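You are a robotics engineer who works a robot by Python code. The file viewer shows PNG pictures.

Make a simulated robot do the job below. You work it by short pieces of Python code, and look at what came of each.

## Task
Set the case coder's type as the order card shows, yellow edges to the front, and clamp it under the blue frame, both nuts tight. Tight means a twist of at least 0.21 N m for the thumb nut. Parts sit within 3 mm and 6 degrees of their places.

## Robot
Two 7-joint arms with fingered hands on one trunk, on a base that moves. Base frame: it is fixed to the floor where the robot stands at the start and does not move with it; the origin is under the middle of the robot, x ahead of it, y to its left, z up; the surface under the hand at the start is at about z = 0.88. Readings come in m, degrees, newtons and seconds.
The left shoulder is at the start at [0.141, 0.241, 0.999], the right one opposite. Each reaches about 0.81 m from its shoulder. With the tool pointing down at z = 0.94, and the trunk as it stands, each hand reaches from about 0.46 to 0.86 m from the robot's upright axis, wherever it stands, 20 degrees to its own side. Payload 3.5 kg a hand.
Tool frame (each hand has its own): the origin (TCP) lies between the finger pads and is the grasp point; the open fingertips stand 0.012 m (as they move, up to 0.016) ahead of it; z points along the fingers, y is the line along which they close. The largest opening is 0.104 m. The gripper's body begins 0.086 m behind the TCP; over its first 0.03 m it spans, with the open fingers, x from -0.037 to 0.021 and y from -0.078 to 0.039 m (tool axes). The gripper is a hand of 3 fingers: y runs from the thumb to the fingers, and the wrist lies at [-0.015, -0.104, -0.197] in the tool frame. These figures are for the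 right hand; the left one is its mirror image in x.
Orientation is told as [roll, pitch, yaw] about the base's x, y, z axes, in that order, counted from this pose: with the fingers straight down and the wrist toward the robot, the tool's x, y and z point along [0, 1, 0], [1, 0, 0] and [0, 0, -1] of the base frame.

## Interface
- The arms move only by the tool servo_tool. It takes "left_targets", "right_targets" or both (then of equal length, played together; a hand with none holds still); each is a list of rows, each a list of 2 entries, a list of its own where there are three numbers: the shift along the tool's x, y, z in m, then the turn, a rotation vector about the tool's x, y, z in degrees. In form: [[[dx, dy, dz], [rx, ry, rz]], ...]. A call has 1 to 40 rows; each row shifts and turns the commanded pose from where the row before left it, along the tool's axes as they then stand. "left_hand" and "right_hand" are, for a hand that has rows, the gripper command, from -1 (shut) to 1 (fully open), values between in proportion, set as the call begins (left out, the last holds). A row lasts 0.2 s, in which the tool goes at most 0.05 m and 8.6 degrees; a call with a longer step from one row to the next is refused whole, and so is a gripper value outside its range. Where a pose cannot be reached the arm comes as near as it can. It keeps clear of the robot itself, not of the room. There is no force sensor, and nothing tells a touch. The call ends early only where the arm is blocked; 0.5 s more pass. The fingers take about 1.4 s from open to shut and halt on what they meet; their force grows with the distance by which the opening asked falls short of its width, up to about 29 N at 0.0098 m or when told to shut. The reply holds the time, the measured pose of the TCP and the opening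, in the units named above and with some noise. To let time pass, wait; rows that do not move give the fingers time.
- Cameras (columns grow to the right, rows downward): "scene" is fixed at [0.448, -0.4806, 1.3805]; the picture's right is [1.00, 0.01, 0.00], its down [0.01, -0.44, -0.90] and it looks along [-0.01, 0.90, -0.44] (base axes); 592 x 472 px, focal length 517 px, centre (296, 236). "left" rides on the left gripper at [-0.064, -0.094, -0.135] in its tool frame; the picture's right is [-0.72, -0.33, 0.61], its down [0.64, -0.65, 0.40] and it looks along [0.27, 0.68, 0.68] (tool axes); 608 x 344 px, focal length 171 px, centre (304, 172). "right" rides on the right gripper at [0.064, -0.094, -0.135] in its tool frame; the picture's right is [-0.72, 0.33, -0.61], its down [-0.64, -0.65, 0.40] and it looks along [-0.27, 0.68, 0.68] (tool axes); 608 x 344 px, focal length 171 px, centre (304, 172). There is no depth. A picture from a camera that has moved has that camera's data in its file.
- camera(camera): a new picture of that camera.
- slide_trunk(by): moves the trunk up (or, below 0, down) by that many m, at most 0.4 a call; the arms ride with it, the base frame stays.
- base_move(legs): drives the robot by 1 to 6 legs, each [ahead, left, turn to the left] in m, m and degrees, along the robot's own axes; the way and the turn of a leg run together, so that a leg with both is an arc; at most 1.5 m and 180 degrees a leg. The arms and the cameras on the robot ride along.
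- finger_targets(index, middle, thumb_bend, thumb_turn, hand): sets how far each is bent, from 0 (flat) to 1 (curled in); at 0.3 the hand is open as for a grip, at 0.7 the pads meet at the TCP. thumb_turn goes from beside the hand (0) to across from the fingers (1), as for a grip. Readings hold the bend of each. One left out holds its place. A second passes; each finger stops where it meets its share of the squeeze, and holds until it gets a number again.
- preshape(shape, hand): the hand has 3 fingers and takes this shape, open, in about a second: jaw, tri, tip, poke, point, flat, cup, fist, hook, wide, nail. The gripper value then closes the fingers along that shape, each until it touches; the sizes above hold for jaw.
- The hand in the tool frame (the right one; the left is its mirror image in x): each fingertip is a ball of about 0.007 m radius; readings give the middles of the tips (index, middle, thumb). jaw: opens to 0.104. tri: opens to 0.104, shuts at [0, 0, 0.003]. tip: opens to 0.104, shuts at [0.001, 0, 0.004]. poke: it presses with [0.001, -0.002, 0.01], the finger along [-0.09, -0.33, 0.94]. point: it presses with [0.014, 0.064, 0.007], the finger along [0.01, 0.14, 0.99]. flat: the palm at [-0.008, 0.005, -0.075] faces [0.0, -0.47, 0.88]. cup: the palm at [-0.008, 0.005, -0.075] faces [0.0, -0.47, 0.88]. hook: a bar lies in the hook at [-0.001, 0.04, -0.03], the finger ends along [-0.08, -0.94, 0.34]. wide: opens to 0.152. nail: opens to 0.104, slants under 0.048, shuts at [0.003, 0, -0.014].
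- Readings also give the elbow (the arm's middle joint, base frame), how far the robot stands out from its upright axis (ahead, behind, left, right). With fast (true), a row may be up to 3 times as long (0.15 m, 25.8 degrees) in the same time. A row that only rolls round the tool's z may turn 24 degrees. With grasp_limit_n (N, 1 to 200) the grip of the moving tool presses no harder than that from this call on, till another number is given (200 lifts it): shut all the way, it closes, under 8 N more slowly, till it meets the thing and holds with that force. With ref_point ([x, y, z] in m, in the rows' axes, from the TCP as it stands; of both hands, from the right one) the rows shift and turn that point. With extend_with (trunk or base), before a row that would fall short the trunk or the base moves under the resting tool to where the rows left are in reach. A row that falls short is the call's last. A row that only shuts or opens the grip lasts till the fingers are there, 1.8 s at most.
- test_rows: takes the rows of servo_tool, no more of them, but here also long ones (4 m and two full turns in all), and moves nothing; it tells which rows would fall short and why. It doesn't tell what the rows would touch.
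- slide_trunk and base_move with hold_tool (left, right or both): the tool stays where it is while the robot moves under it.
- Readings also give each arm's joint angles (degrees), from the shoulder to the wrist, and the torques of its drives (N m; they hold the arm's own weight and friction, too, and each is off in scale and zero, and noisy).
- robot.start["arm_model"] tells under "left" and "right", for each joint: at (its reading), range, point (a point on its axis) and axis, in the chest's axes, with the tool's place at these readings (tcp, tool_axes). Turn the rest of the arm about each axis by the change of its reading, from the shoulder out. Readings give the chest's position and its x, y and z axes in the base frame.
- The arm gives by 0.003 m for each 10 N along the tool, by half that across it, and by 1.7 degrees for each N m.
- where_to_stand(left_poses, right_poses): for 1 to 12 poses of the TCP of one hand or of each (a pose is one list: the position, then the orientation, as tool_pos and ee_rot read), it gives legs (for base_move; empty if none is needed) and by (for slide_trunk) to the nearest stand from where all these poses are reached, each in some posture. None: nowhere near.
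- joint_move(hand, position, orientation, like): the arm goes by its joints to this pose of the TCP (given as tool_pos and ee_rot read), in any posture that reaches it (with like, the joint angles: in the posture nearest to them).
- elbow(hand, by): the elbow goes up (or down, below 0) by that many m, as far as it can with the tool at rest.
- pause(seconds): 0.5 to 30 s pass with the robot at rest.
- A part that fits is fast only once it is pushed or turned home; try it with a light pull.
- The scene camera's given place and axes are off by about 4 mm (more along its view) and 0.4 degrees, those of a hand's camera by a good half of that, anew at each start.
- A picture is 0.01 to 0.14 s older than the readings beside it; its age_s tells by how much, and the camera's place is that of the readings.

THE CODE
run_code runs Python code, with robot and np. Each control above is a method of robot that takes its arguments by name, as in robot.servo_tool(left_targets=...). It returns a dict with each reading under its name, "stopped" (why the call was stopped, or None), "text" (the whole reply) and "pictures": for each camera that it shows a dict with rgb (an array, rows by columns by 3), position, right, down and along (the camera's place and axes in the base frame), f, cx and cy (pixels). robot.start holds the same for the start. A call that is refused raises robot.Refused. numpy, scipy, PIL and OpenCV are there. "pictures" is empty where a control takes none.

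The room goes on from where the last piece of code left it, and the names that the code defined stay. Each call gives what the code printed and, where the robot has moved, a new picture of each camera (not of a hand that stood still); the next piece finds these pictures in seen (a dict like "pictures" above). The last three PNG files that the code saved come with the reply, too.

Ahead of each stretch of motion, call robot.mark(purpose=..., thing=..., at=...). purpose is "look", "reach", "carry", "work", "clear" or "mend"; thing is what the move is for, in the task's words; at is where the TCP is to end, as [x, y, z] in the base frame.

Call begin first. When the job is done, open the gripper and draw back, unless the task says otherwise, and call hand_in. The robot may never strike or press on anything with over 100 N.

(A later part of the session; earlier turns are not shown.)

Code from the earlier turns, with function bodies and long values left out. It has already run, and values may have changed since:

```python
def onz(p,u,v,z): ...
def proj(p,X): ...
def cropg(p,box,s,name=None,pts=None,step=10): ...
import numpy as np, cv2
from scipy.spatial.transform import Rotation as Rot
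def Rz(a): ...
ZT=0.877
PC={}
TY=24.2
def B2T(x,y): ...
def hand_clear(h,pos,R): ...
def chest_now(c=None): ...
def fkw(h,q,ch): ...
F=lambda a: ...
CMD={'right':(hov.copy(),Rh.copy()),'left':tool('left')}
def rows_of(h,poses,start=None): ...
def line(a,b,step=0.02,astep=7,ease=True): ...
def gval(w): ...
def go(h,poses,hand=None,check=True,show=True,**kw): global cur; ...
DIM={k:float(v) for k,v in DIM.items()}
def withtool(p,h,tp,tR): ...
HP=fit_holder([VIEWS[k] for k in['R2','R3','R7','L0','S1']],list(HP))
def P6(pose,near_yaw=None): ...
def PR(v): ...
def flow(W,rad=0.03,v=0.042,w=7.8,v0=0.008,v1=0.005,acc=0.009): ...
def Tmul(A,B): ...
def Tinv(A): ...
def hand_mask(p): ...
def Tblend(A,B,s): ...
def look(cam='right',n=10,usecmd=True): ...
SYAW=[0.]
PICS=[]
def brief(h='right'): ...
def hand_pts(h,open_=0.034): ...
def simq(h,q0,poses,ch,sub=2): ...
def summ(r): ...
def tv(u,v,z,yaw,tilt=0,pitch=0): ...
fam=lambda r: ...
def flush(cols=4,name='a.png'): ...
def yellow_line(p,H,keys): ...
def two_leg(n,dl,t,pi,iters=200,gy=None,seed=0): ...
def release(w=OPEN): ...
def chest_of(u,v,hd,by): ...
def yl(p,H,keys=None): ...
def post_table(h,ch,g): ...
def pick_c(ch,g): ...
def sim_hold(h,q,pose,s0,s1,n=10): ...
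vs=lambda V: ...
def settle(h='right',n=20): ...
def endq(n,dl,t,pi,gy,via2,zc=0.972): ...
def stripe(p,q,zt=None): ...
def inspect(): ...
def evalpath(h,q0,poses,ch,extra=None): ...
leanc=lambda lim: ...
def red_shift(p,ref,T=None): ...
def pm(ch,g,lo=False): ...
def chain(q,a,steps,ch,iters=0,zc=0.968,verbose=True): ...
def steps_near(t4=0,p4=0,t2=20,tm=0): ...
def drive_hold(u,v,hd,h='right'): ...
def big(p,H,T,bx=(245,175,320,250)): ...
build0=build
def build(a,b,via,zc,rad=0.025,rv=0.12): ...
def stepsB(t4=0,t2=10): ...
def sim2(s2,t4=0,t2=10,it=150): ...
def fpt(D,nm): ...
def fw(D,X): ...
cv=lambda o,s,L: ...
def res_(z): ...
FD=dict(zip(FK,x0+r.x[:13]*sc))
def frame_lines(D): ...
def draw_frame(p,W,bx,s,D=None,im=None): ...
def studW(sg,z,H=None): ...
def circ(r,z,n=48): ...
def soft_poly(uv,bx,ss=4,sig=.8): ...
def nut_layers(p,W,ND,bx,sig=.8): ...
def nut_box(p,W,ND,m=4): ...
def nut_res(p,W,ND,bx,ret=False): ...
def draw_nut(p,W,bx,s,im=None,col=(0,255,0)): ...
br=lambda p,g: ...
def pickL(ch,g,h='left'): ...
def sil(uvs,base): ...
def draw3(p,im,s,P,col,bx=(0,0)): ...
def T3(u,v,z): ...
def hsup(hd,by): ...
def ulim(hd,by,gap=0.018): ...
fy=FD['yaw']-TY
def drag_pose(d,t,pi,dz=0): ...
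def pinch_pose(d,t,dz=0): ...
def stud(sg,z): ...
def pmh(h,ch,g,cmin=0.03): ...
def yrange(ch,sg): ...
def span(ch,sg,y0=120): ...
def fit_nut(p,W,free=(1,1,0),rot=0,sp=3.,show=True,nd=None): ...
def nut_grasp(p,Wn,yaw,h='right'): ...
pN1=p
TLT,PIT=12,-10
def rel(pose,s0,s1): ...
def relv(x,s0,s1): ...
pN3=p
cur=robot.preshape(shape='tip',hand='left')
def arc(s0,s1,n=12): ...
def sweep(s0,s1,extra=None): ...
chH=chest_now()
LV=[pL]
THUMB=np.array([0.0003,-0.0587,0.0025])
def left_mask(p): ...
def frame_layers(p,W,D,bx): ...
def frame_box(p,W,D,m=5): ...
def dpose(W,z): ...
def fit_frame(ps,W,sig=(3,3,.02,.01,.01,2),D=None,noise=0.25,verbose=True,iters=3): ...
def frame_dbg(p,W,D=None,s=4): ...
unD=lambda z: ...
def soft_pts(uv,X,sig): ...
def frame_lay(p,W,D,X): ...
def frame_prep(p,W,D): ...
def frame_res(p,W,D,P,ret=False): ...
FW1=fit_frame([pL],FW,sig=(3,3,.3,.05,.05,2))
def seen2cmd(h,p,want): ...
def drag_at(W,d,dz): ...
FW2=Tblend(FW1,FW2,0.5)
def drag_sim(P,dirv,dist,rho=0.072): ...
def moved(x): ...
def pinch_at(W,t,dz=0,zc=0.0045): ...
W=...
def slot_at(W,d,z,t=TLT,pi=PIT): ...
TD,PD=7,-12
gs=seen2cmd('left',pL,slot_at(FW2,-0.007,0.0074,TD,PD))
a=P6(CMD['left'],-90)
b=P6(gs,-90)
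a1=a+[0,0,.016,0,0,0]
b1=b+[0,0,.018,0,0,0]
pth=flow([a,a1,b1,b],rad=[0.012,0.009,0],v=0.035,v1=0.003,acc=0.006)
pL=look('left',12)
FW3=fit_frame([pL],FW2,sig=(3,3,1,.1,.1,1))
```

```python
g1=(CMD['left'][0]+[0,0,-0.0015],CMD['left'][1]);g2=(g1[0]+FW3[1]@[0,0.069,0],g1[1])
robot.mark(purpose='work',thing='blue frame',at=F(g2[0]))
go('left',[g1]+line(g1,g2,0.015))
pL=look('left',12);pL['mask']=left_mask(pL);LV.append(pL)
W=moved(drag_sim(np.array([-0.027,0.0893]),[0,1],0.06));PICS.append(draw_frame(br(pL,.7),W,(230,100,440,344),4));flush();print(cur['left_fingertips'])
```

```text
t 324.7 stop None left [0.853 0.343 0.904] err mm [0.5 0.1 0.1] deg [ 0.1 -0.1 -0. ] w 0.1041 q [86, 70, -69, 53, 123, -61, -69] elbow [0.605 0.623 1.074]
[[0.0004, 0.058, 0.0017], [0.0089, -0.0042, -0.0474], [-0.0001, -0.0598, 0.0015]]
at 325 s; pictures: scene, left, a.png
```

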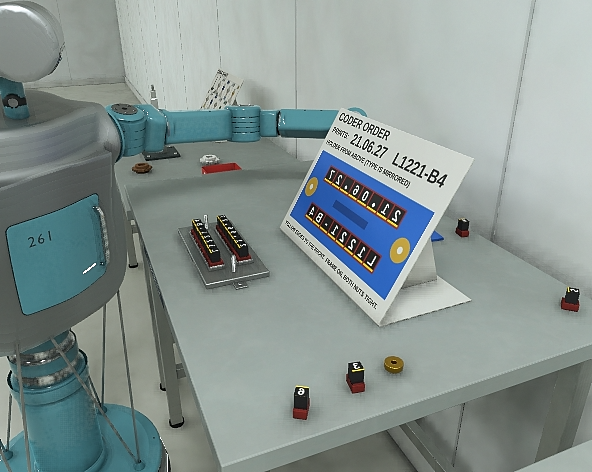

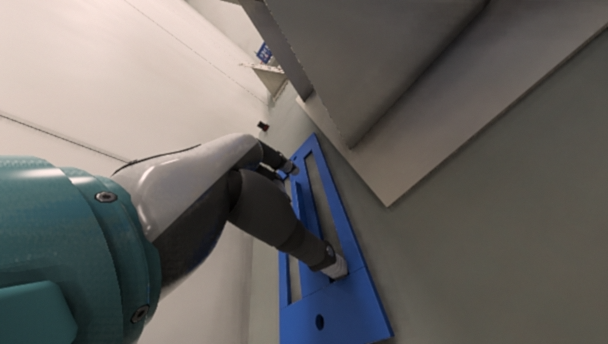

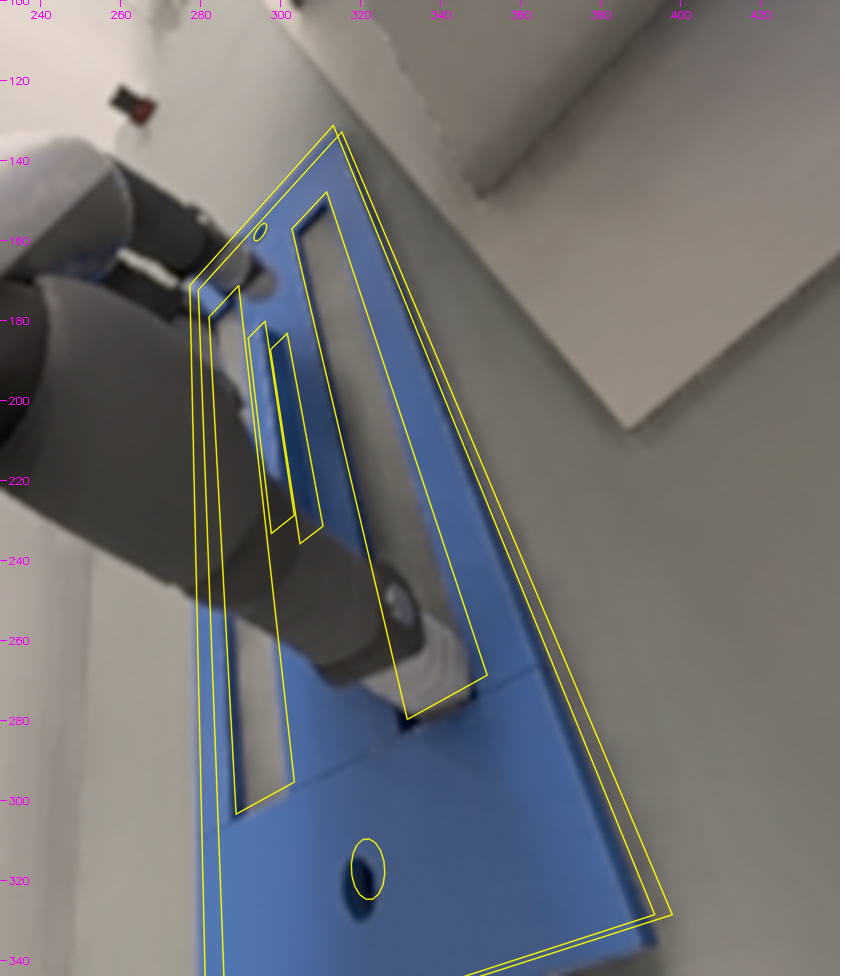

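```python
FW4=fit_frame([pL],W,sig=(4,4,.5,.1,.1,2),iters=4);print(((FW4[0]-FW2[0])@FW2[1]*1e3).round(1))
TP=13
gp=seen2cmd('left',pL,pinch_at(FW4,TP,0.0008,0.0035));a=P6(CMD['left'],-90);b=P6(gp,-90)
a0=a.copy();a0[:3]+=FW4[1]@[0,-0.004,0.018];b1=b+[0,0,.022,0,0,0]
pth=flow([a,a0,b1,b],rad=[0.008,0.010,0],v=0.03,v1=0.003,acc=0.006);print(summ(evalpath('left',cur['left_joint angles'],pth,chH)))
for P_,R_ in pth: print([((P_+R_@t-FW4[0])@FW4[1]*1e3).round().tolist() for t in (THUMB,[0,.058,.002],[0.009,-.004,-.047])])
robot.mark(purpose='reach',thing='blue frame',at=F(gp[0]))
go('left',pth,hand=gval(0.094))
pL=look('left',12);pL['mask']=left_mask(pL);LV.append(pL);FW5=fit_frame([pL],FW4,sig=(3,3,1.5,.2,.2,1))
print('tips in frame',[((pL['tp']+pL['tR']@t-FW5[0])@FW5[1]*1e3).round(1).tolist() for t in cur['left_fingertips']],cur['left_fingertips'])
PICS.append(draw_frame(br(pL,.7),FW5,(250,110,440,344),5));flush()
```

```text
frame change [ 1.58  1.91 -0.03 -0.03  0.23 -0.68] sd [0.11 0.06 0.11 0.06 0.08 0.04] rms 0.067
[-7.  59.5 -0. ]
arm 47 hand 66 self 336 margin 25(j4) err 0.0 rows 6 dq 5 q [95, 58, -74, 40, 109, -67, -72]
[[-30.0, 79.0, 17.0], [-22.0, -34.0, 41.0], [-25.0, 37.0, 77.0]]
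[[-23.0, 73.0, 27.0], [-17.0, -42.0, 46.0], [-19.0, 27.0, 85.0]]
[[-11.0, 66.0, 32.0], [-8.0, -51.0, 41.0], [-11.0, 15.0, 86.0]]
[[-1.0, 59.0, 31.0], [-1.0, -57.0, 33.0], [-4.0, 5.0, 82.0]]
[[-0.0, 59.0, 20.0], [-0.0, -58.0, 21.0], [-3.0, 4.0, 71.0]]
[[-0.0, 59.0, 15.0], [-0.0, -58.0, 15.0], [-3.0, 4.0, 65.0]]
t 326.4 stop None left [0.876 0.314 0.9  ] err mm [ 0.5 -0.9  0.2] deg [ 0.1  0.2 -0.1] w 0.0948 q [95, 57, -72, 39, 108, -67, -72] elbow [0.615 0.554 1.082]
frame change [ 0.45  0.21  0.    0.2   0.1  -0.1 ] sd [0.08 0.04 0.1  0.06 0.1  0.03] rms 0.075
tips in frame [[0.1, -54.8, 12.9], [-3.5, 3.8, 64.9], [-0.1, 55.1, 14.2]] [[0.0004, 0.0543, 0.0042], [0.0089, -0.0042, -0.0474], [0.0007, -0.0556, 0.0026]]
at 326 s; pictures: scene, left, a.png
```

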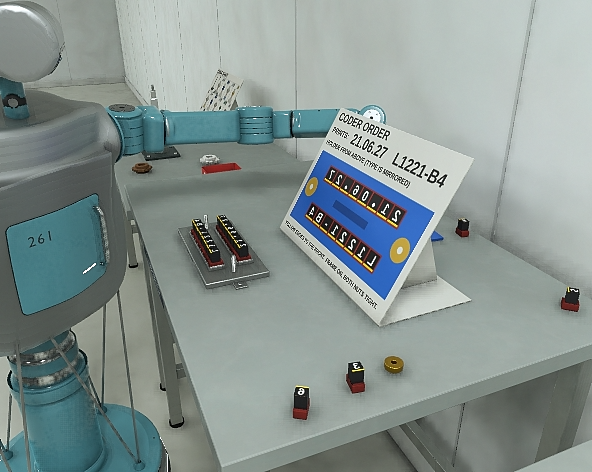

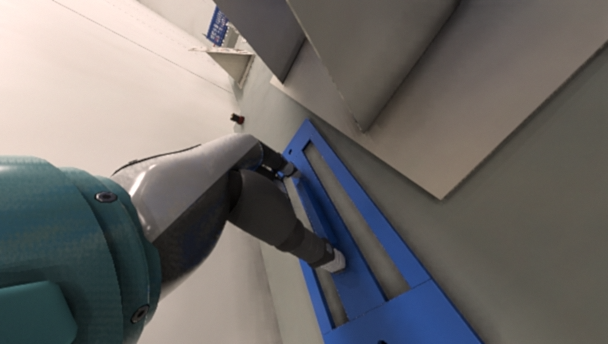

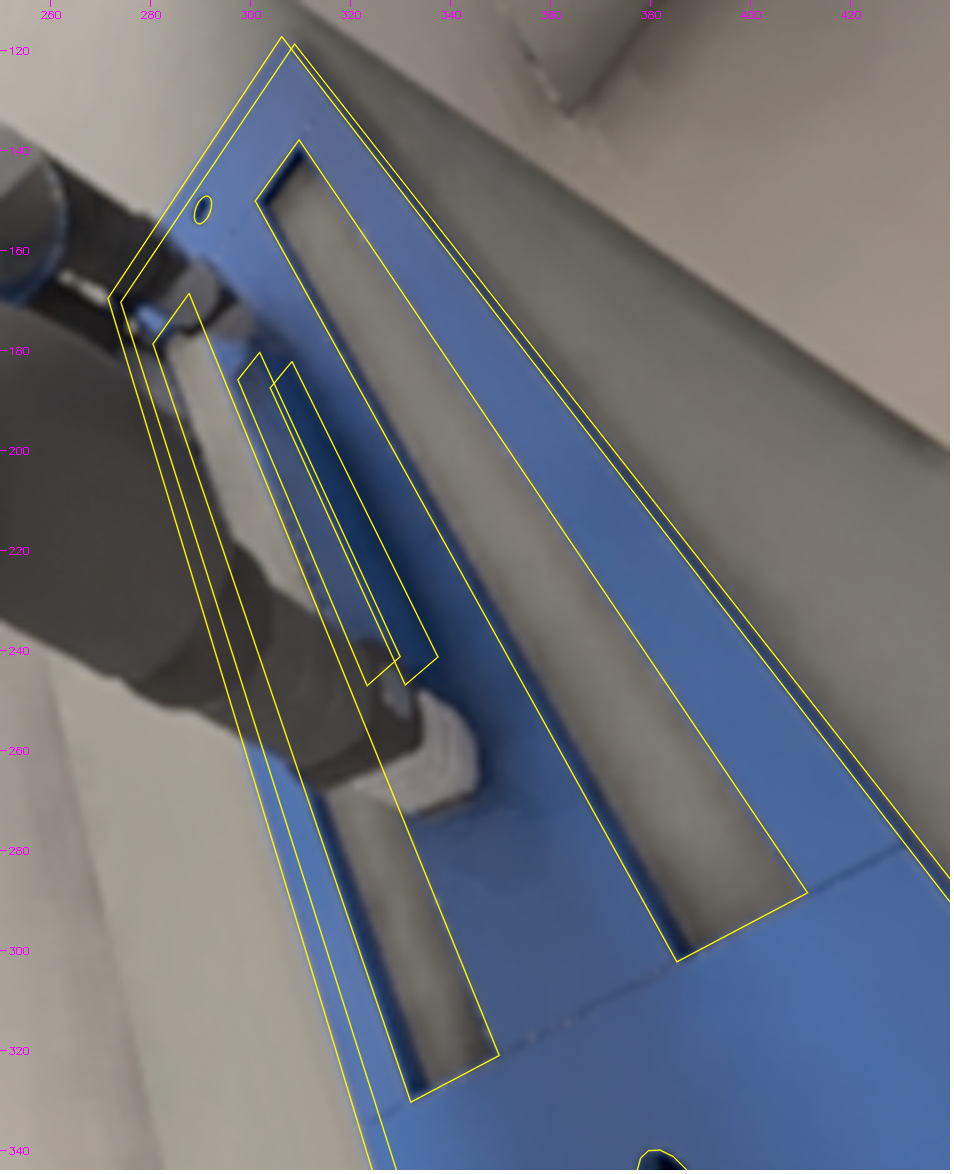

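```python
g=PR(P6(CMD['left'],-90)+[0,0,-0.0011,0,0,-0.5])
go('left',[g,g],hand=-1,grasp_limit_n=24,check=False)
pL=look('left',12);pL['mask']=left_mask(pL);LV.append(pL);FW6=fit_frame([pL],FW5,sig=(3,3,1.5,.5,.5,1))
print('tips in frame',[((pL['tp']+pL['tR']@t-FW6[0])@FW6[1]*1e3).round(1).tolist() for t in cur['left_fingertips']],cur['left_fingertips'],cur['left_bend'])
TF=Tmul(Tinv((pL['tp'],pL['tR'])),FW6);pF0=pL
PICS.append(draw_frame(br(pL,.7),FW6,(260,140,380,290),7));flush()
```

```text
t 327.3 stop None left [0.875 0.314 0.898] err mm [-0.1 -0.4 -0.5] deg [ 0.1 -0.1 -0.1] w 0.0781 q [94, 58, -72, 40, 108, -67, -72] elbow [0.616 0.558 1.083]
frame change [-0.56 -0.56 -0.11  0.11  0.32 -0.1 ] sd [0.09 0.05 0.11 0.07 0.11 0.03] rms 0.075
tips in frame [[-0.8, -43.5, 11.9], [-3.4, 5.3, 63.8], [0.6, 49.4, 12.3]] [[-0.0011, 0.0439, 0.0043], [0.0089, -0.0042, -0.0474], [0.0008, -0.049, 0.003]] [0.41, 0.93, 0.39, 0.98]
at 327 s; pictures: scene, left, a.png
```

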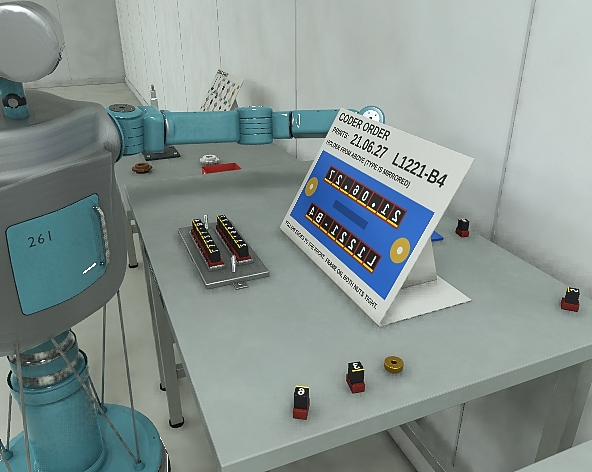

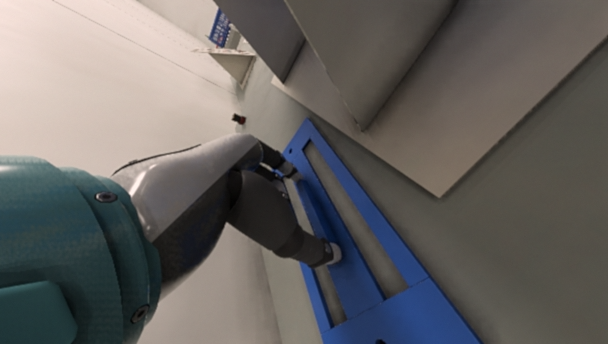

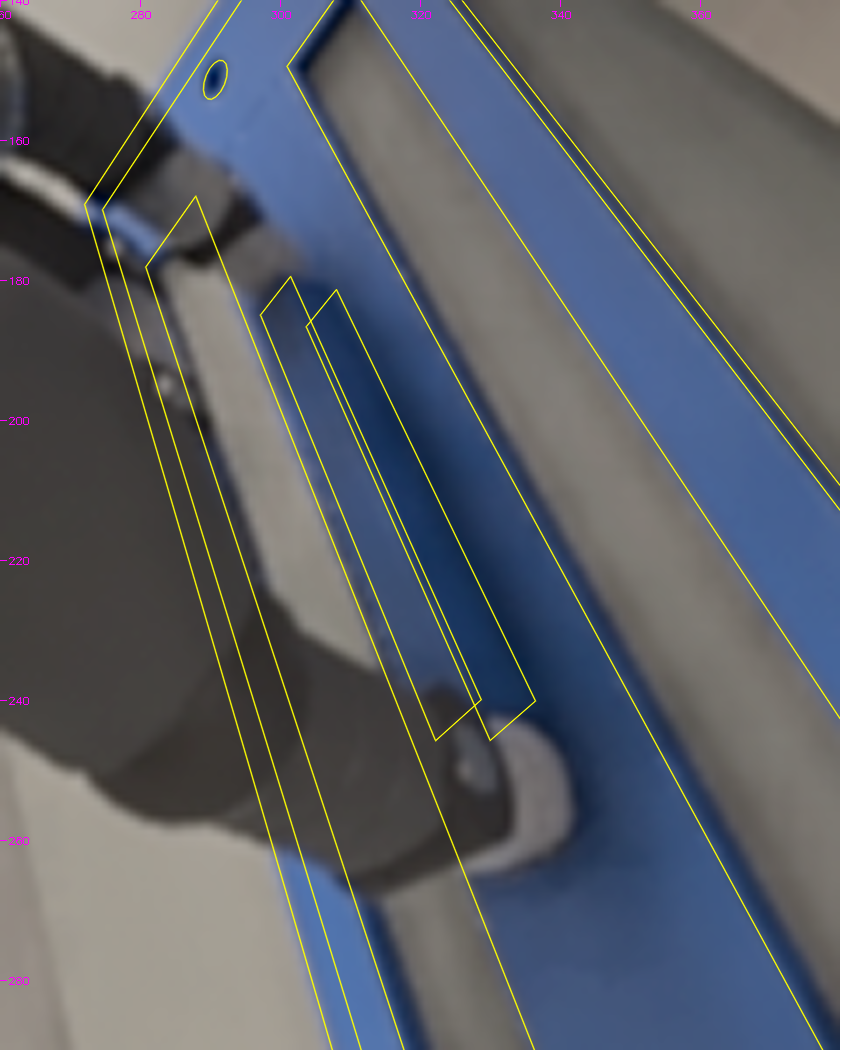

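```python
r=robot.camera(camera='left');print({k:r[k] for k in r if k.startswith('left') or k=='clock'})
p2=look('left',12);PICS.append(cropg(br(LV[-2],.7),(290,220,360,285),8));PICS.append(cropg(br(p2,.7),(290,220,360,285),8,pts=[proj(pL,pL['tp']+pL['tR']@[0.0005,y,0.003]) for y in(-.043,-.049,-.055)]));flush()
```

```text
{}
at 327 s; pictures: a.png
```

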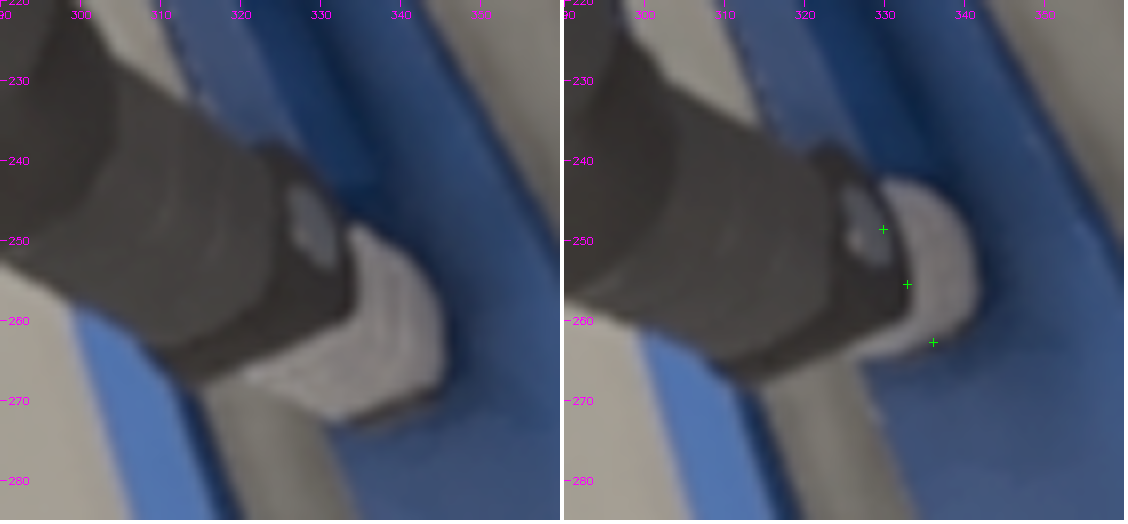

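```python
g=(CMD['left'][0]+[0,0,0.022]+FW6[1]@[0.002,0.006,0],CMD['left'][1])
robot.mark(purpose='carry',thing='blue frame',at=F([HP['x'],HP['y'],0.923]))
go('left',line(CMD['left'],g,0.009))
pL=look('left',12);pL['mask']=left_mask(pL);LV.append(pL);W=Tmul((pL['tp'],pL['tR']),TF);print(cur['left_fingertips'],cur['left_joint torques'])
PICS.append(draw_frame(br(pL,.7),W,(250,100,490,344),4));flush()
```

```text
t 328.6 stop None left [0.879 0.32  0.918] err mm [ 1.   0.1 -2.1] deg [0.1 0.1 0. ] w 0.0767 q [98, 57, -75, 37, 110, -69, -73] elbow [0.612 0.558 1.097]
[[0.0014, 0.0433, 0.0044], [0.0083, -0.0041, -0.0585], [-0.0008, -0.0443, 0.0031]] [15.32, 0.29, 4.68, 1.13, 0.66, 0.46, 0.03]
at 329 s; pictures: scene, left, a.png
```

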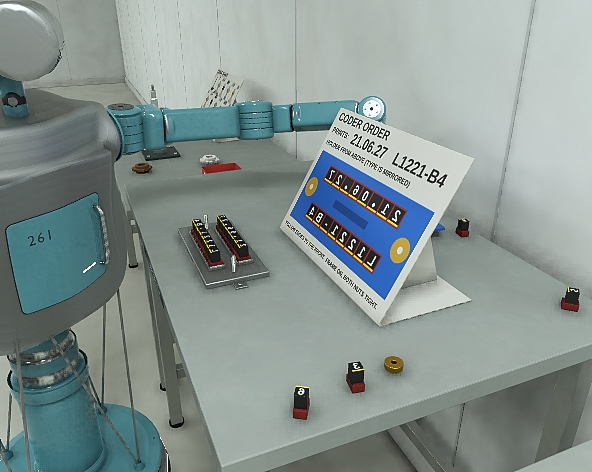

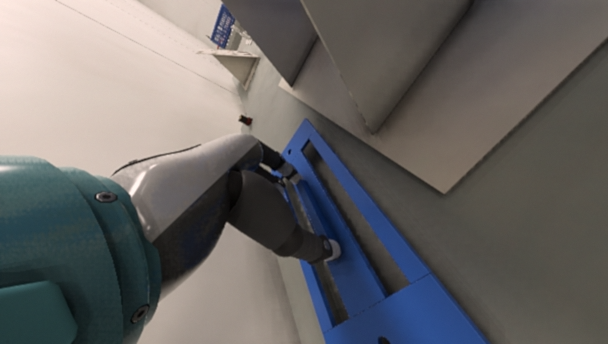

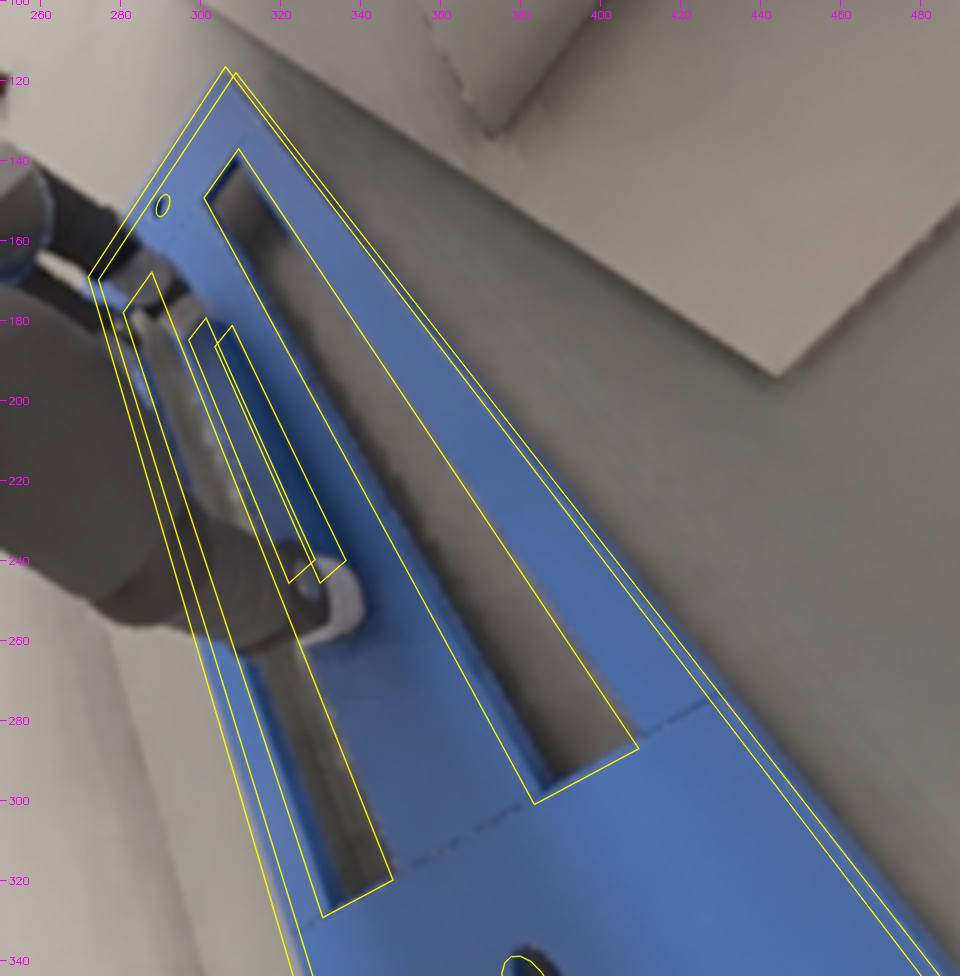

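```python
W=fit_frame([pL],W,sig=(3,3,3,3,5,2),iters=4);TF=Tmul(Tinv((pL['tp'],pL['tR'])),W);pF1=pL
print('frame world tilt',np.degrees(Rot.from_matrix(Rz(HP['yaw']).T@W[1]).as_rotvec()).round(2),'z',(W[0][2]-ZT)*1e3,'tips',[((pL['tp']+pL['tR']@t-W[0])@W[1]*1e3).round(1).tolist() for t in cur['left_fingertips']])
PICS.append(frame_dbg(pL,W,s=3));flush()
FP=np.array([[a*FD['W'],b,0] for a in(-1,0,1) for b in np.linspace(-FD['L'],FD['L'],11)])
def card_d(P):
    """gap from points to the card with its foot, seen from above"""
    Q=P@Rz(TY);du=np.maximum(np.maximum(0.609-Q[...,0],Q[...,0]-0.80),0);dv=np.maximum(np.maximum(-0.037-Q[...,1],Q[...,1]-0.388),0);return np.hypot(du,dv)
def frame_gap(poses):
    return [round(card_d(FP@(R@TF[1]).T+p+R@TF[0]).min()*1e3) for p,R in poses]
def frame_goal(dz,H=None):
    H=H or HP;return Tmul((np.array([H['x'],H['y'],H['zp']+DIM['bh']+dz]),Rz(H['yaw'])),Tinv(TF))
x,y,th=cur['robot x, y, heading'];sH=(*B2T(x,y),th-TY,0.1);sK=(-0.05,0.35,5,0.1);chK=chest_of(*sK)
a=P6(CMD['left'],-90);gF=P6(frame_goal(0.034),-90);print(vs([a,gF]))
for mid in [tv(0.70,0.56,0.97,-90,TP,0),tv(0.62,0.56,0.97,-90,TP,0),tv(0.55,0.55,0.97,-90,TP,0)]:
    pth=build0(a,mid,[tv(0.885,0.575,0.96,-93,TP,0)],0.92,rv=0.09);r=evalpath('left',cur['left_joint angles'],pth,chH);print(vs([mid]),summ(r),frame_gap(pth))
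    q=r['q']
    for s in arc(sH,sK,10)[1:]: o,_=simq('left',q,[PR(mid)],chest_of(*s));q=o[-1,:7]
    print('   held',q.round(),o[-1,-1]);pth=build0(mid,gF,[tv(0.50,0.50,0.97,-90,TP,0)],0.96);r2=evalpath('left',q,pth,chK);print('   ',summ(r2),frame_gap(pth))
print(pmh('left',chK,PR(gF)))
```

```text
frame change [-0.52 -0.59 -0.01  0.01  0.51  1.1 ] sd [0.1  0.05 0.12 0.08 0.13 0.03] rms 0.1
frame world tilt [ 0.37  1.25 -4.98] z 21.27614454610316 tips [[1.2, -42.3, 12.4], [-6.7, 6.1, 74.4], [0.3, 45.3, 11.9]]
[[0.88, 0.32, 0.92, -96.82, 12.98, -0.56], [0.45, 0.33, 0.96, -91.76, 14.22, -0.82]]
[[0.7, 0.56, 0.97, -90.0, 13.0, 0.0]] arm 61 hand 74 self 332 margin 25(j2) err 0.0 rows 13 dq 15 q [97, 122, -75, 110, 117, -65, -55] [14, 15, 17, 19, 22, 23, 33, 52, 53, 50, 47, 45, 44]
   held [ 118.   -9.  -66.   -3.  113.  -99. -111.] 0.18097671552371597
    arm 124 hand 106 self -64 margin -89(j4) err 118.9 rows 13 dq 25 q [127, -62, -64, -75, 118, -89, -113] [41, 35, 28, 18, 4, 17, 47, 71, 86, 95, 102, 106, 108]
[[0.62, 0.56, 0.97, -90.0, 13.0, 0.0]] arm 61 hand 74 self 312 margin 13(j2) err 0.0 rows 15 dq 14 q [98, 134, -74, 129, 117, -62, -49] [14, 15, 17, 19, 22, 23, 33, 53, 55, 52, 50, 48, 47, 46, 45]
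   held [103.  18. -70.  36. 108. -83. -82.] 0.0001371460953698359
    arm 111 hand 128 self 183 margin 30(j4) err 0.0 rows 11 dq 11 q [100, 18, -78, 98, 89, -61, -22] [40, 31, 16, 18, 46, 69, 85, 94, 102, 106, 108]
[[0.55, 0.55, 0.97, -90.0, 13.0, 0.0]] arm 60 hand 74 self 253 margin 0(j4) err 0.0 rows 17 dq 14 q [99, 144, -72, 143, 118, -60, -42] [14, 15, 17, 19, 22, 23, 29, 50, 54, 51, 47, 45, 42, 39, 38, 37, 36]
   held [ 97.  34. -67.  73. 105. -78. -62.] 4.407752179422229e-06
    arm 103 hand 144 self 183 margin 38(j6) err 0.0 rows 10 dq 6 q [98, 17, -76, 98, 87, -63, -22] [31, 29, 41, 58, 74, 86, 95, 102, 106, 108]
(np.float64(41.81489847166506), array([110.2637,  18.8149, -90.4052,  97.7322,  97.5709, -51.0245, -22.766 ]))
at 329 s; pictures: a.png
```

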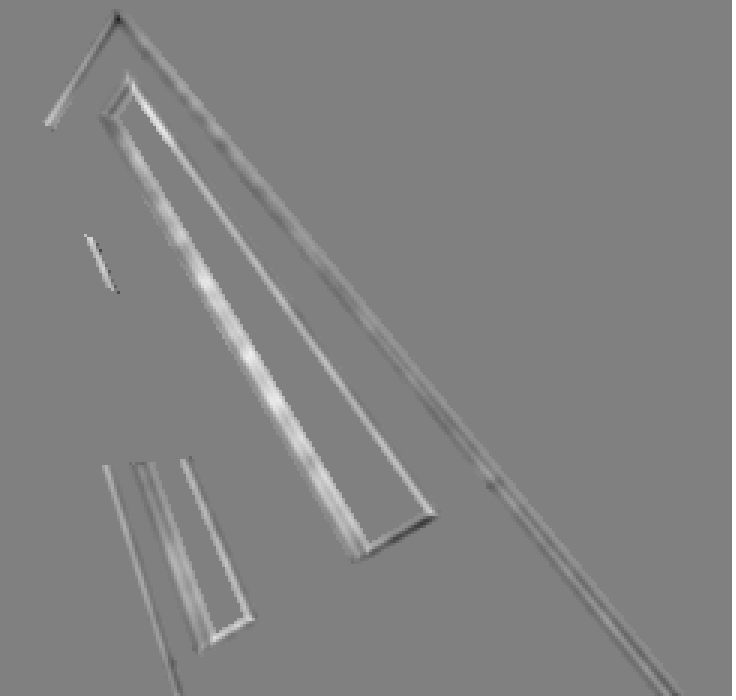

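```python
sK=(-0.05,0.40,5,0.1);chK=chest_of(*sK);mid=tv(0.60,0.575,0.972,-91,14,-0.8)
pth=build0(a,mid,[tv(0.895,0.59,0.955,-94,14,-0.7)],0.90,rv=0.10);r=evalpath('left',cur['left_joint angles'],pth,chH);print(summ(r),frame_gap(pth))
print('wall gap',round((1.01-max(((FP@(R@TF[1]).T+p+R@TF[0])@Rz(TY))[:,0].max() for p,R in pth))*1e3))
q=r['q'];ok=True
for s in arc(sH,sK,10)[1:]:
    o,_=simq('left',q,[PR(mid)],chest_of(*s));q=o[-1,:7];ch=chest_of(*s);pr_,Rr,P=fkw('right',np.array(cur['right_joint angles']),ch)
    print(np.round(s[:3],2),q.round(),round(o[-1,-1]*1e3),'torso',round((0.306-s[0]-hsup(s[2],.1))*1e3),'right',(pr_@Rz(TY)).round(2));ok&=o[-1,-1]<.002 and q[3]>20
print(ok,span(chK,1),span(chK,-1))
if ok:
    robot.mark(purpose='carry',thing='blue frame',at=F(frame_goal(0)[0]))
    go('left',pth)
    pL=look('left',10);pL['mask']=left_mask(pL);LV.append(pL);W=Tmul((pL['tp'],pL['tR']),TF);PICS.append(draw_frame(br(pL,.7),W,(250,100,490,344),3));flush()
```

```text
arm 61 hand 75 self 300 margin 6(j2) err 0.0 rows 16 dq 15 q [97, 140, -74, 131, 121, -61, -54] [14, 16, 19, 22, 25, 28, 39, 62, 71, 69, 65, 64, 62, 61, 60, 60]
wall gap 60
[  0.04   0.5  -47.83] [ 94. 128. -72. 128. 119. -59. -51.] 0 torso 42 right [-0.12 -0.17  0.98]
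[  0.03   0.49 -41.96] [ 91. 116. -69. 124. 116. -59. -48.] 0 torso 57 right [-0.06 -0.19  0.98]
[  0.01   0.48 -36.09] [ 89. 103. -66. 118. 113. -61. -46.] 0 torso 75 right [-0.01 -0.2   0.98]
[  0.     0.47 -30.22] [ 89.  91. -64. 112. 110. -64. -46.] 0 torso 93 right [ 0.05 -0.21  0.98]
[ -0.01   0.46 -24.35] [ 90.  79. -63. 105. 107. -68. -47.] 0 torso 112 right [ 0.11 -0.21  0.98]
[ -0.02   0.45 -18.48] [ 92.  67. -64.  97. 105. -70. -49.] 0 torso 132 right [ 0.17 -0.21  0.98]
[ -0.03   0.44 -12.61] [ 94.  56. -65.  89. 104. -73. -53.] 0 torso 152 right [ 0.23 -0.2   0.98]
[-0.04  0.43 -6.74] [ 96.  45. -66.  79. 104. -75. -58.] 0 torso 173 right [ 0.28 -0.18  0.98]
[-0.04  0.41 -0.87] [ 98.  34. -67.  67. 104. -77. -64.] 0 torso 194 right [ 0.34 -0.16  0.98]
[-0.05  0.4   5.  ] [100.  22. -67.  52. 105. -79. -72.] 0 torso 189 right [ 0.39 -0.13  0.98]
True ((np.int64(-60), np.int64(168)), array([102.6684,  21.0954, -85.1231,  80.162 , 120.3251, -74.3992, -59.0324])) ((np.int64(-60), np.int64(168)), array([109.1397,  53.4093, -94.4776,  92.3095, 130.0145, -82.2044, -78.6033]))
t 332.2 stop None left [0.601 0.574 0.97 ] err mm [ 1.3 -0.1 -1.6] deg [ 0.3  0.1 -0.2] w 0.0769 q [98, 140, -74, 131, 121, -62, -54] elbow [0.359 0.861 1.129]
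at 332 s; pictures: scene, left, a.png
```

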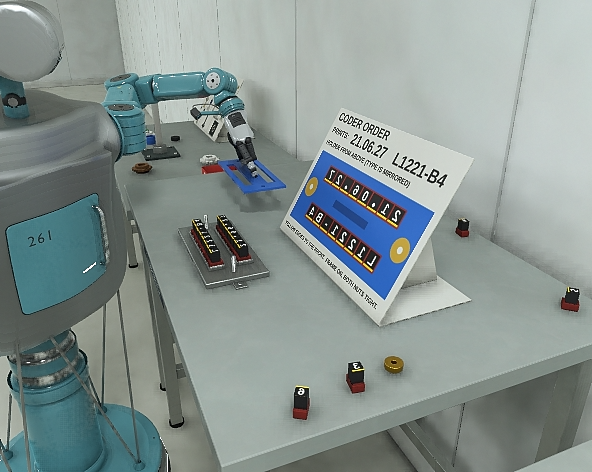

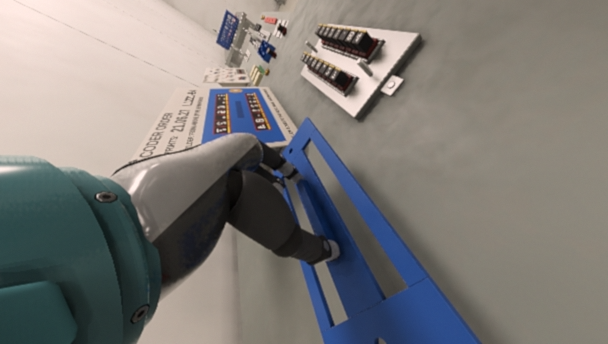

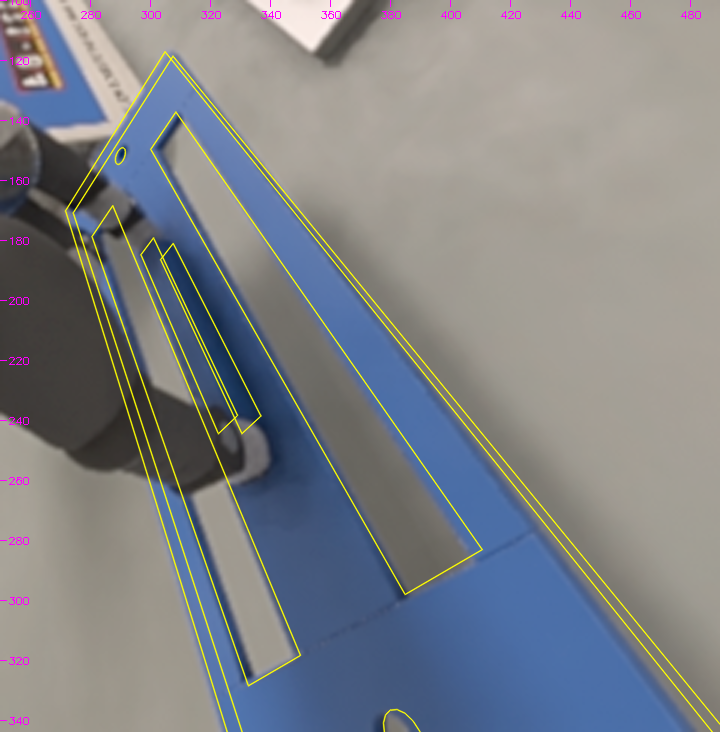

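```python
def frame_lay(p,W,D,X):
    sig=p.get('sig',.8)*1.15 if p['cam']!='scene' else .45;pr=lambda V:proj(p,np.array(V)@W[1].T+W[0]);rect=lambda k,z:[fpt(D,(k,a,b,z)) for a,b in[(-1,-1),(1,-1),(1,1),(-1,1)]];sp=lambda V:soft_pts(pr(V),X,sig)
    Ot=sp(rect('c',1));Oa=sp(rect('c',1)+rect('c',0));op=0;th=0
    for k in('s1','s2'): a=sp(rect(k,1));op=op+a;th=th+np.minimum(a,sp(rect(k,0)))
    return np.stack([Ot-op,Oa-Ot,1-Oa+th,op-th],-1)
def frame_res(p,W,D,P,ret=False):
    Ls=frame_lay(p,W,D,P['X']);y=P['ch']-Ls[...,0]*P['tf'];A=Ls[:,[1,3]]*P['tf'][:,None];lam=0.02*(P['tf']**2).mean()*20
    k=np.clip(np.linalg.solve(A.T@A+lam*np.eye(2),A.T@y+lam*0.6),.3,1.0);P['kk']=k;e=(y-A@k)/np.maximum(P['tf'],20)
    if ret: o=np.zeros(P['ed'].shape);o[P['ed']]=e;return o
    return e/np.sqrt(np.sqrt(1+(e/.15)**2))
def rep_frame(W,p=None,H=None):
    H=H or HP;R=Rz(H['yaw']);print('frame vs holder: mm',((W[0]-[H['x'],H['y'],H['zp']+DIM['bh']])@R*1e3).round(2),'deg (x,roll,yaw)',np.degrees(Rot.from_matrix(R.T@W[1]).as_rotvec()).round(2),
      '' if p is None else [((p['tp']+p['tR']@t-W[0])@W[1]*1e3).round(1).tolist() for t in p['state']['left_fingertips'][::2]])
for p in (pF0,pF1):
    Wq=fit_frame([p],Tmul((p['tp'],p['tR']),TF),sig=(3,3,3,3,5,2),iters=3);rep_frame(Wq,p)
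m=pL['mask'].copy();m[:150,:292]=0;pL['mask']=m
Wq=fit_frame([pL],W,sig=(3,3,3,3,8,2),iters=4);rep_frame(Wq,pL);PICS.append(frame_dbg(pL,Wq,s=3));TF=Tmul(Tinv((pL['tp'],pL['tR'])),Wq)
S=look('scene',12);PICS.append(draw_frame(S,Wq,(205,145,300,205),8));flush()
```

```text
frame change [ 0.26  0.67  0.49  0.16 -0.23 -1.02] sd [0.11 0.05 0.13 0.08 0.12 0.04] rms 0.072
frame vs holder: mm [428.3   -3.14 -23.54] deg (x,roll,yaw) [ 0.49  0.95 -6.01] [[-0.6, -43.5, 11.5], [0.9, 49.4, 11.7]]
frame change [-0.05  0.07  0.35  0.05  0.17  0.02] sd [0.11 0.05 0.13 0.08 0.13 0.03] rms 0.089
frame vs holder: mm [430.95   1.87  -2.06] deg (x,roll,yaw) [ 0.43  1.41 -4.96] [[1.2, -42.4, 12.1], [0.4, 45.3, 11.5]]
frame change [ 0.68  0.18 -0.59  0.13  0.34 -1.25] sd [0.11 0.05 0.13 0.08 0.12 0.04] rms 0.087
frame vs holder: mm [149.47 251.77  48.82] deg (x,roll,yaw) [ 0.24  0.59 -0.55] [[0.1, -42.5, 13.4], [0.1, 45.1, 12.2]]
at 332 s; pictures: a.png
```

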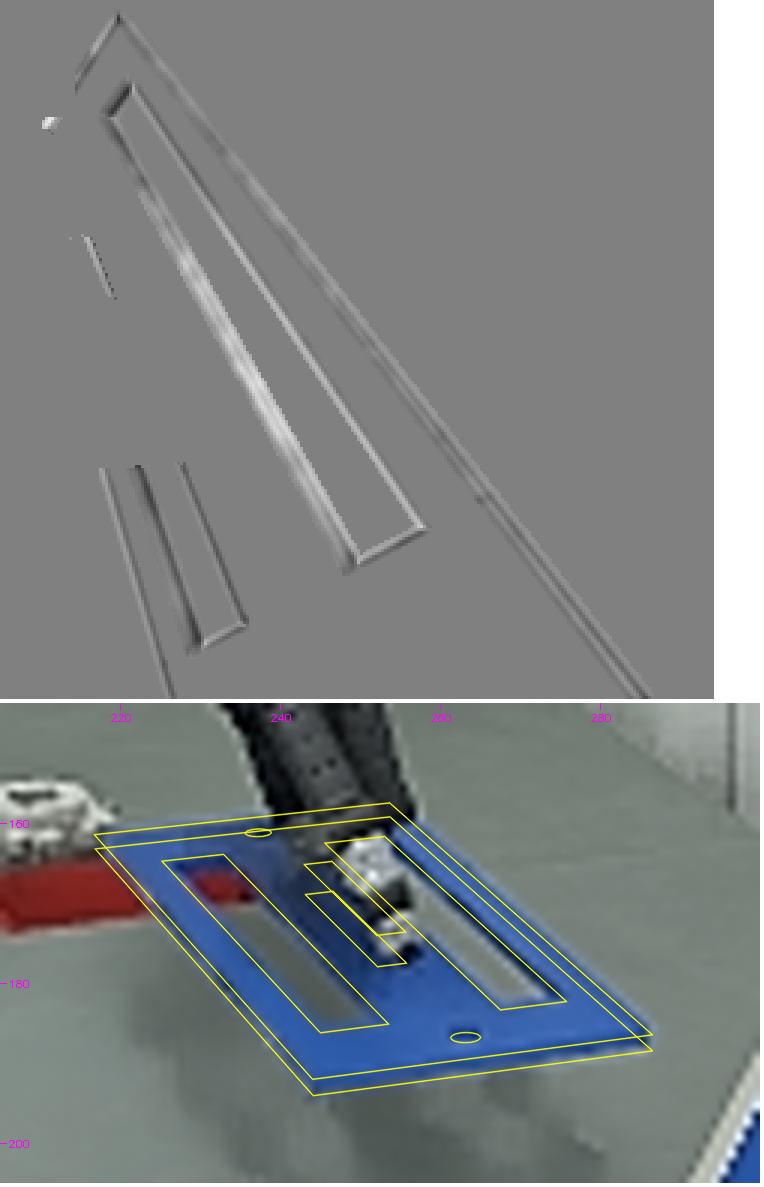

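```python
drive_hold(*sK[:3],h='left');brief('left');chK=chest_now()
pL=look('left',10);m=left_mask(pL);m[:150,:292]=0;pL['mask']=m;LV.append(pL)
Wq=fit_frame([pL],Tmul((pL['tp'],pL['tR']),TF),sig=(3,3,3,3,8,2),iters=3);rep_frame(Wq,pL);TF=Tmul(Tinv((pL['tp'],pL['tR'])),Wq)
def vis(pose,X):
    p=withtool(pN3,'right',*pose);uv=proj(p,X);m=hand_mask(p);ok=0<uv[0]<607 and 0<uv[1]<343 and m[int(uv[1]),int(uv[0])]>0 and np.hypot(uv[0]-298,uv[1]-195)>32
    return (uv.round().astype(int).tolist(),bool(ok),round(np.linalg.norm(X-p['position']),2))
aR=P6(CMD['right'],34);print(vs([aR]))
for ob in [tv(0.46,0.10,0.98,60),tv(0.49,0.11,0.98,70),tv(0.50,0.12,0.975,50),tv(0.47,0.12,0.98,40)]:
    r=evalpath('right',cur['right_joint angles'],build0(aR,ob,[],0.9),chK);print(vs([ob]),vis(PR(ob),stud(-1,0.93)),vis(PR(ob),stud(1,0.93)),summ(r))
```

```text
base [-0.048  0.395] 5.3
t 341.1 stop None right [ 0.394 -0.13   0.979] err mm [0. 0. 0.] deg [0. 0. 0.] w 0.0195 q [108, 104, -80, 92, 113, -78, -41] elbow [ 0.055 -0.135  1.1  ]
held within [ 1.3 -1.3 -0.9]
t 341.1 stop None left [0.599 0.573 0.972] err mm [-0.4 -1.4  0.4] deg [-0.1  0.1  0.1] w 0.0769 q [100, 23, -68, 54, 105, -79, -71] elbow [0.311 0.762 1.097]
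frame change [-0.03 -0.05 -0.22 -0.16 -0.17  0.32] sd [0.11 0.05 0.13 0.08 0.13 0.04] rms 0.081
frame vs holder: mm [149.49 250.64  48.43] deg (x,roll,yaw) [-0.03  0.63  0.04] [[-0.1, -42.5, 13.5], [0.4, 45.2, 12.5]]
[[0.39, -0.13, 0.98, 34.3, 0.3, 0.2]]
[[0.46, 0.1, 0.98, 60.0, 0.0, 0.0]] ([265, 135], True, np.float64(0.26)) ([269, 53], True, np.float64(0.43)) arm 122 hand 157 self 327 margin 36(j4) err 0.0 rows 9 dq 4 q [108, 81, -81, 108, 112, -70, -29]
[[0.49, 0.11, 0.98, 70.0, 0.0, 0.0]] ([258, 135], True, np.float64(0.26)) ([281, 63], True, np.float64(0.43)) arm 123 hand 134 self 348 margin 37(j6) err 0.0 rows 10 dq 5 q [107, 73, -82, 96, 117, -74, -41]
[[0.5, 0.12, 0.98, 50.0, 0.0, 0.0]] ([222, 136], True, np.float64(0.23)) ([219, 27], True, np.float64(0.39)) arm 123 hand 117 self 321 margin 37(j4) err 0.0 rows 10 dq 5 q [107, 75, -82, 105, 103, -66, -15]
[[0.47, 0.12, 0.98, 40.0, 0.0, 0.0]] ([233, 145], True, np.float64(0.23)) ([201, 23], True, np.float64(0.39)) arm 122 hand 143 self 282 margin 27(j4) err 0.0 rows 10 dq 6 q [107, 80, -80, 116, 96, -66, 2]
at 341 s; pictures: scene, right
```

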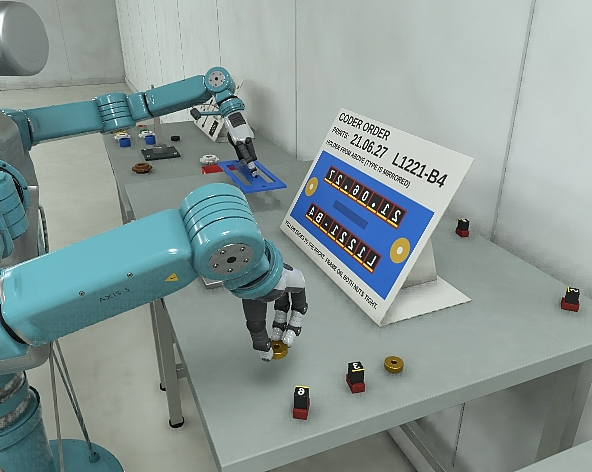

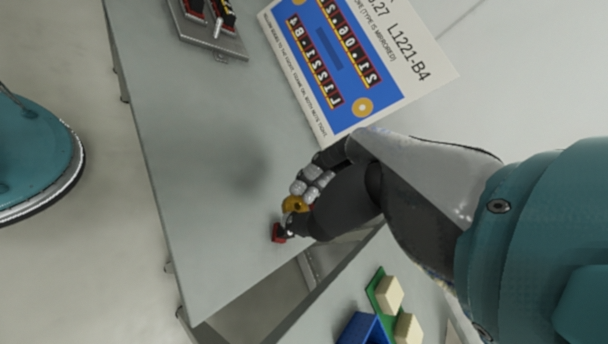

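```python
SN=look('scene',16);pN4=look('right',12)
def both(pl,pr,lh=None,rh=None,check=True,**kw):
    global cur
    n=max(len(pl),len(pr));pl=pl+[pl[-1]]*(n-len(pl));pr=pr+[pr[-1]]*(n-len(pr));k=dict(left_targets=rows_of('left',pl),right_targets=rows_of('right',pr))
    if check:
        t=robot.test_rows(**k)['text']
        if not t.startswith('every row'): raise RuntimeError(t)
    if lh is not None: k['left_hand']=lh
    if rh is not None: k['right_hand']=rh
    cur=robot.servo_tool(**k,**kw);CMD['left']=(pl[-1][0].copy(),pl[-1][1].copy());CMD['right']=(pr[-1][0].copy(),pr[-1][1].copy());brief('left');brief('right')
a=P6(CMD['left'],-90);gF=P6(frame_goal(0.030),-90);b1=gF.copy();b1[2]=0.976
pl=flow([a,tv(0.485,0.545,0.976,*gF[3:]),b1,gF],rad=[0.07,0.012,0],v=0.04,v1=0.003,acc=0.005);r=evalpath('left',cur['left_joint angles'],pl,chK);print(summ(r),frame_gap(pl))
ob=tv(0.55,0.125,0.978,35);pr=flow([aR,ob],v=0.03,acc=0.005);r2=evalpath('right',cur['right_joint angles'],pr,chK);print(summ(r2),vis(PR(ob),stud(-1,0.93)),vis(PR(ob),stud(1,0.93)))
def hands_gap(A,B):
    Pa,ra=hand_pts('left',0.08);Pb,rb=hand_pts('right');return (np.linalg.norm((Pa@A[1].T+A[0])[:,None]-(Pb@B[1].T+B[0])[None],axis=-1)-ra[:,None]-rb[None]).min()
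print('hands gap',hands_gap(pl[-1],pr[-1]))
robot.mark(purpose='carry',thing='blue frame',at=F(frame_goal(0)[0]))
both(pl,pr);SYAW[0]=35
pL=look('left',12);pL['mask']=left_mask(pL);LV.append(pL);pR=look('right',12);W=Tmul((pL['tp'],pL['tR']),TF)
PICS.append(draw_frame(br(pL,.7),W,(250,100,520,344),3));PICS.append(draw_frame(br(pR,.7),W,(0,0,300,260),3));flush()
```

```text
arm 104 hand 153 self 168 margin 32(j2) err 0.0 rows 15 dq 8 q [99, 10, -78, 94, 84, -62, -17] [56, 52, 47, 47, 55, 71, 84, 90, 95, 100, 103, 106, 108, 108, 108]
arm 123 hand 70 self 332 margin 38(j6) err 0.0 rows 14 dq 4 q [107, 68, -82, 99, 92, -65, 2] ([135, 156], True, np.float64(0.21)) ([94, -20], False, np.float64(0.36))
hands gap 0.15289149850960798
t 344.5 stop None left [0.448 0.323 0.954] err mm [ 2.3 -1.7  0.6] deg [-0.1 -0.1  0.3] w 0.0769 q [100, 9, -77, 93, 83, -62, -17] elbow [0.332 0.692 1.089]
t 344.5 stop None right [0.55  0.125 0.977] err mm [ 0.5  0.  -1.1] deg [-0.4 -0.1 -0.2] w 0.0203 q [108, 68, -82, 99, 92, -65, 3] elbow [ 0.243 -0.089  1.115]
at 345 s; pictures: scene, right, left, a.png
```

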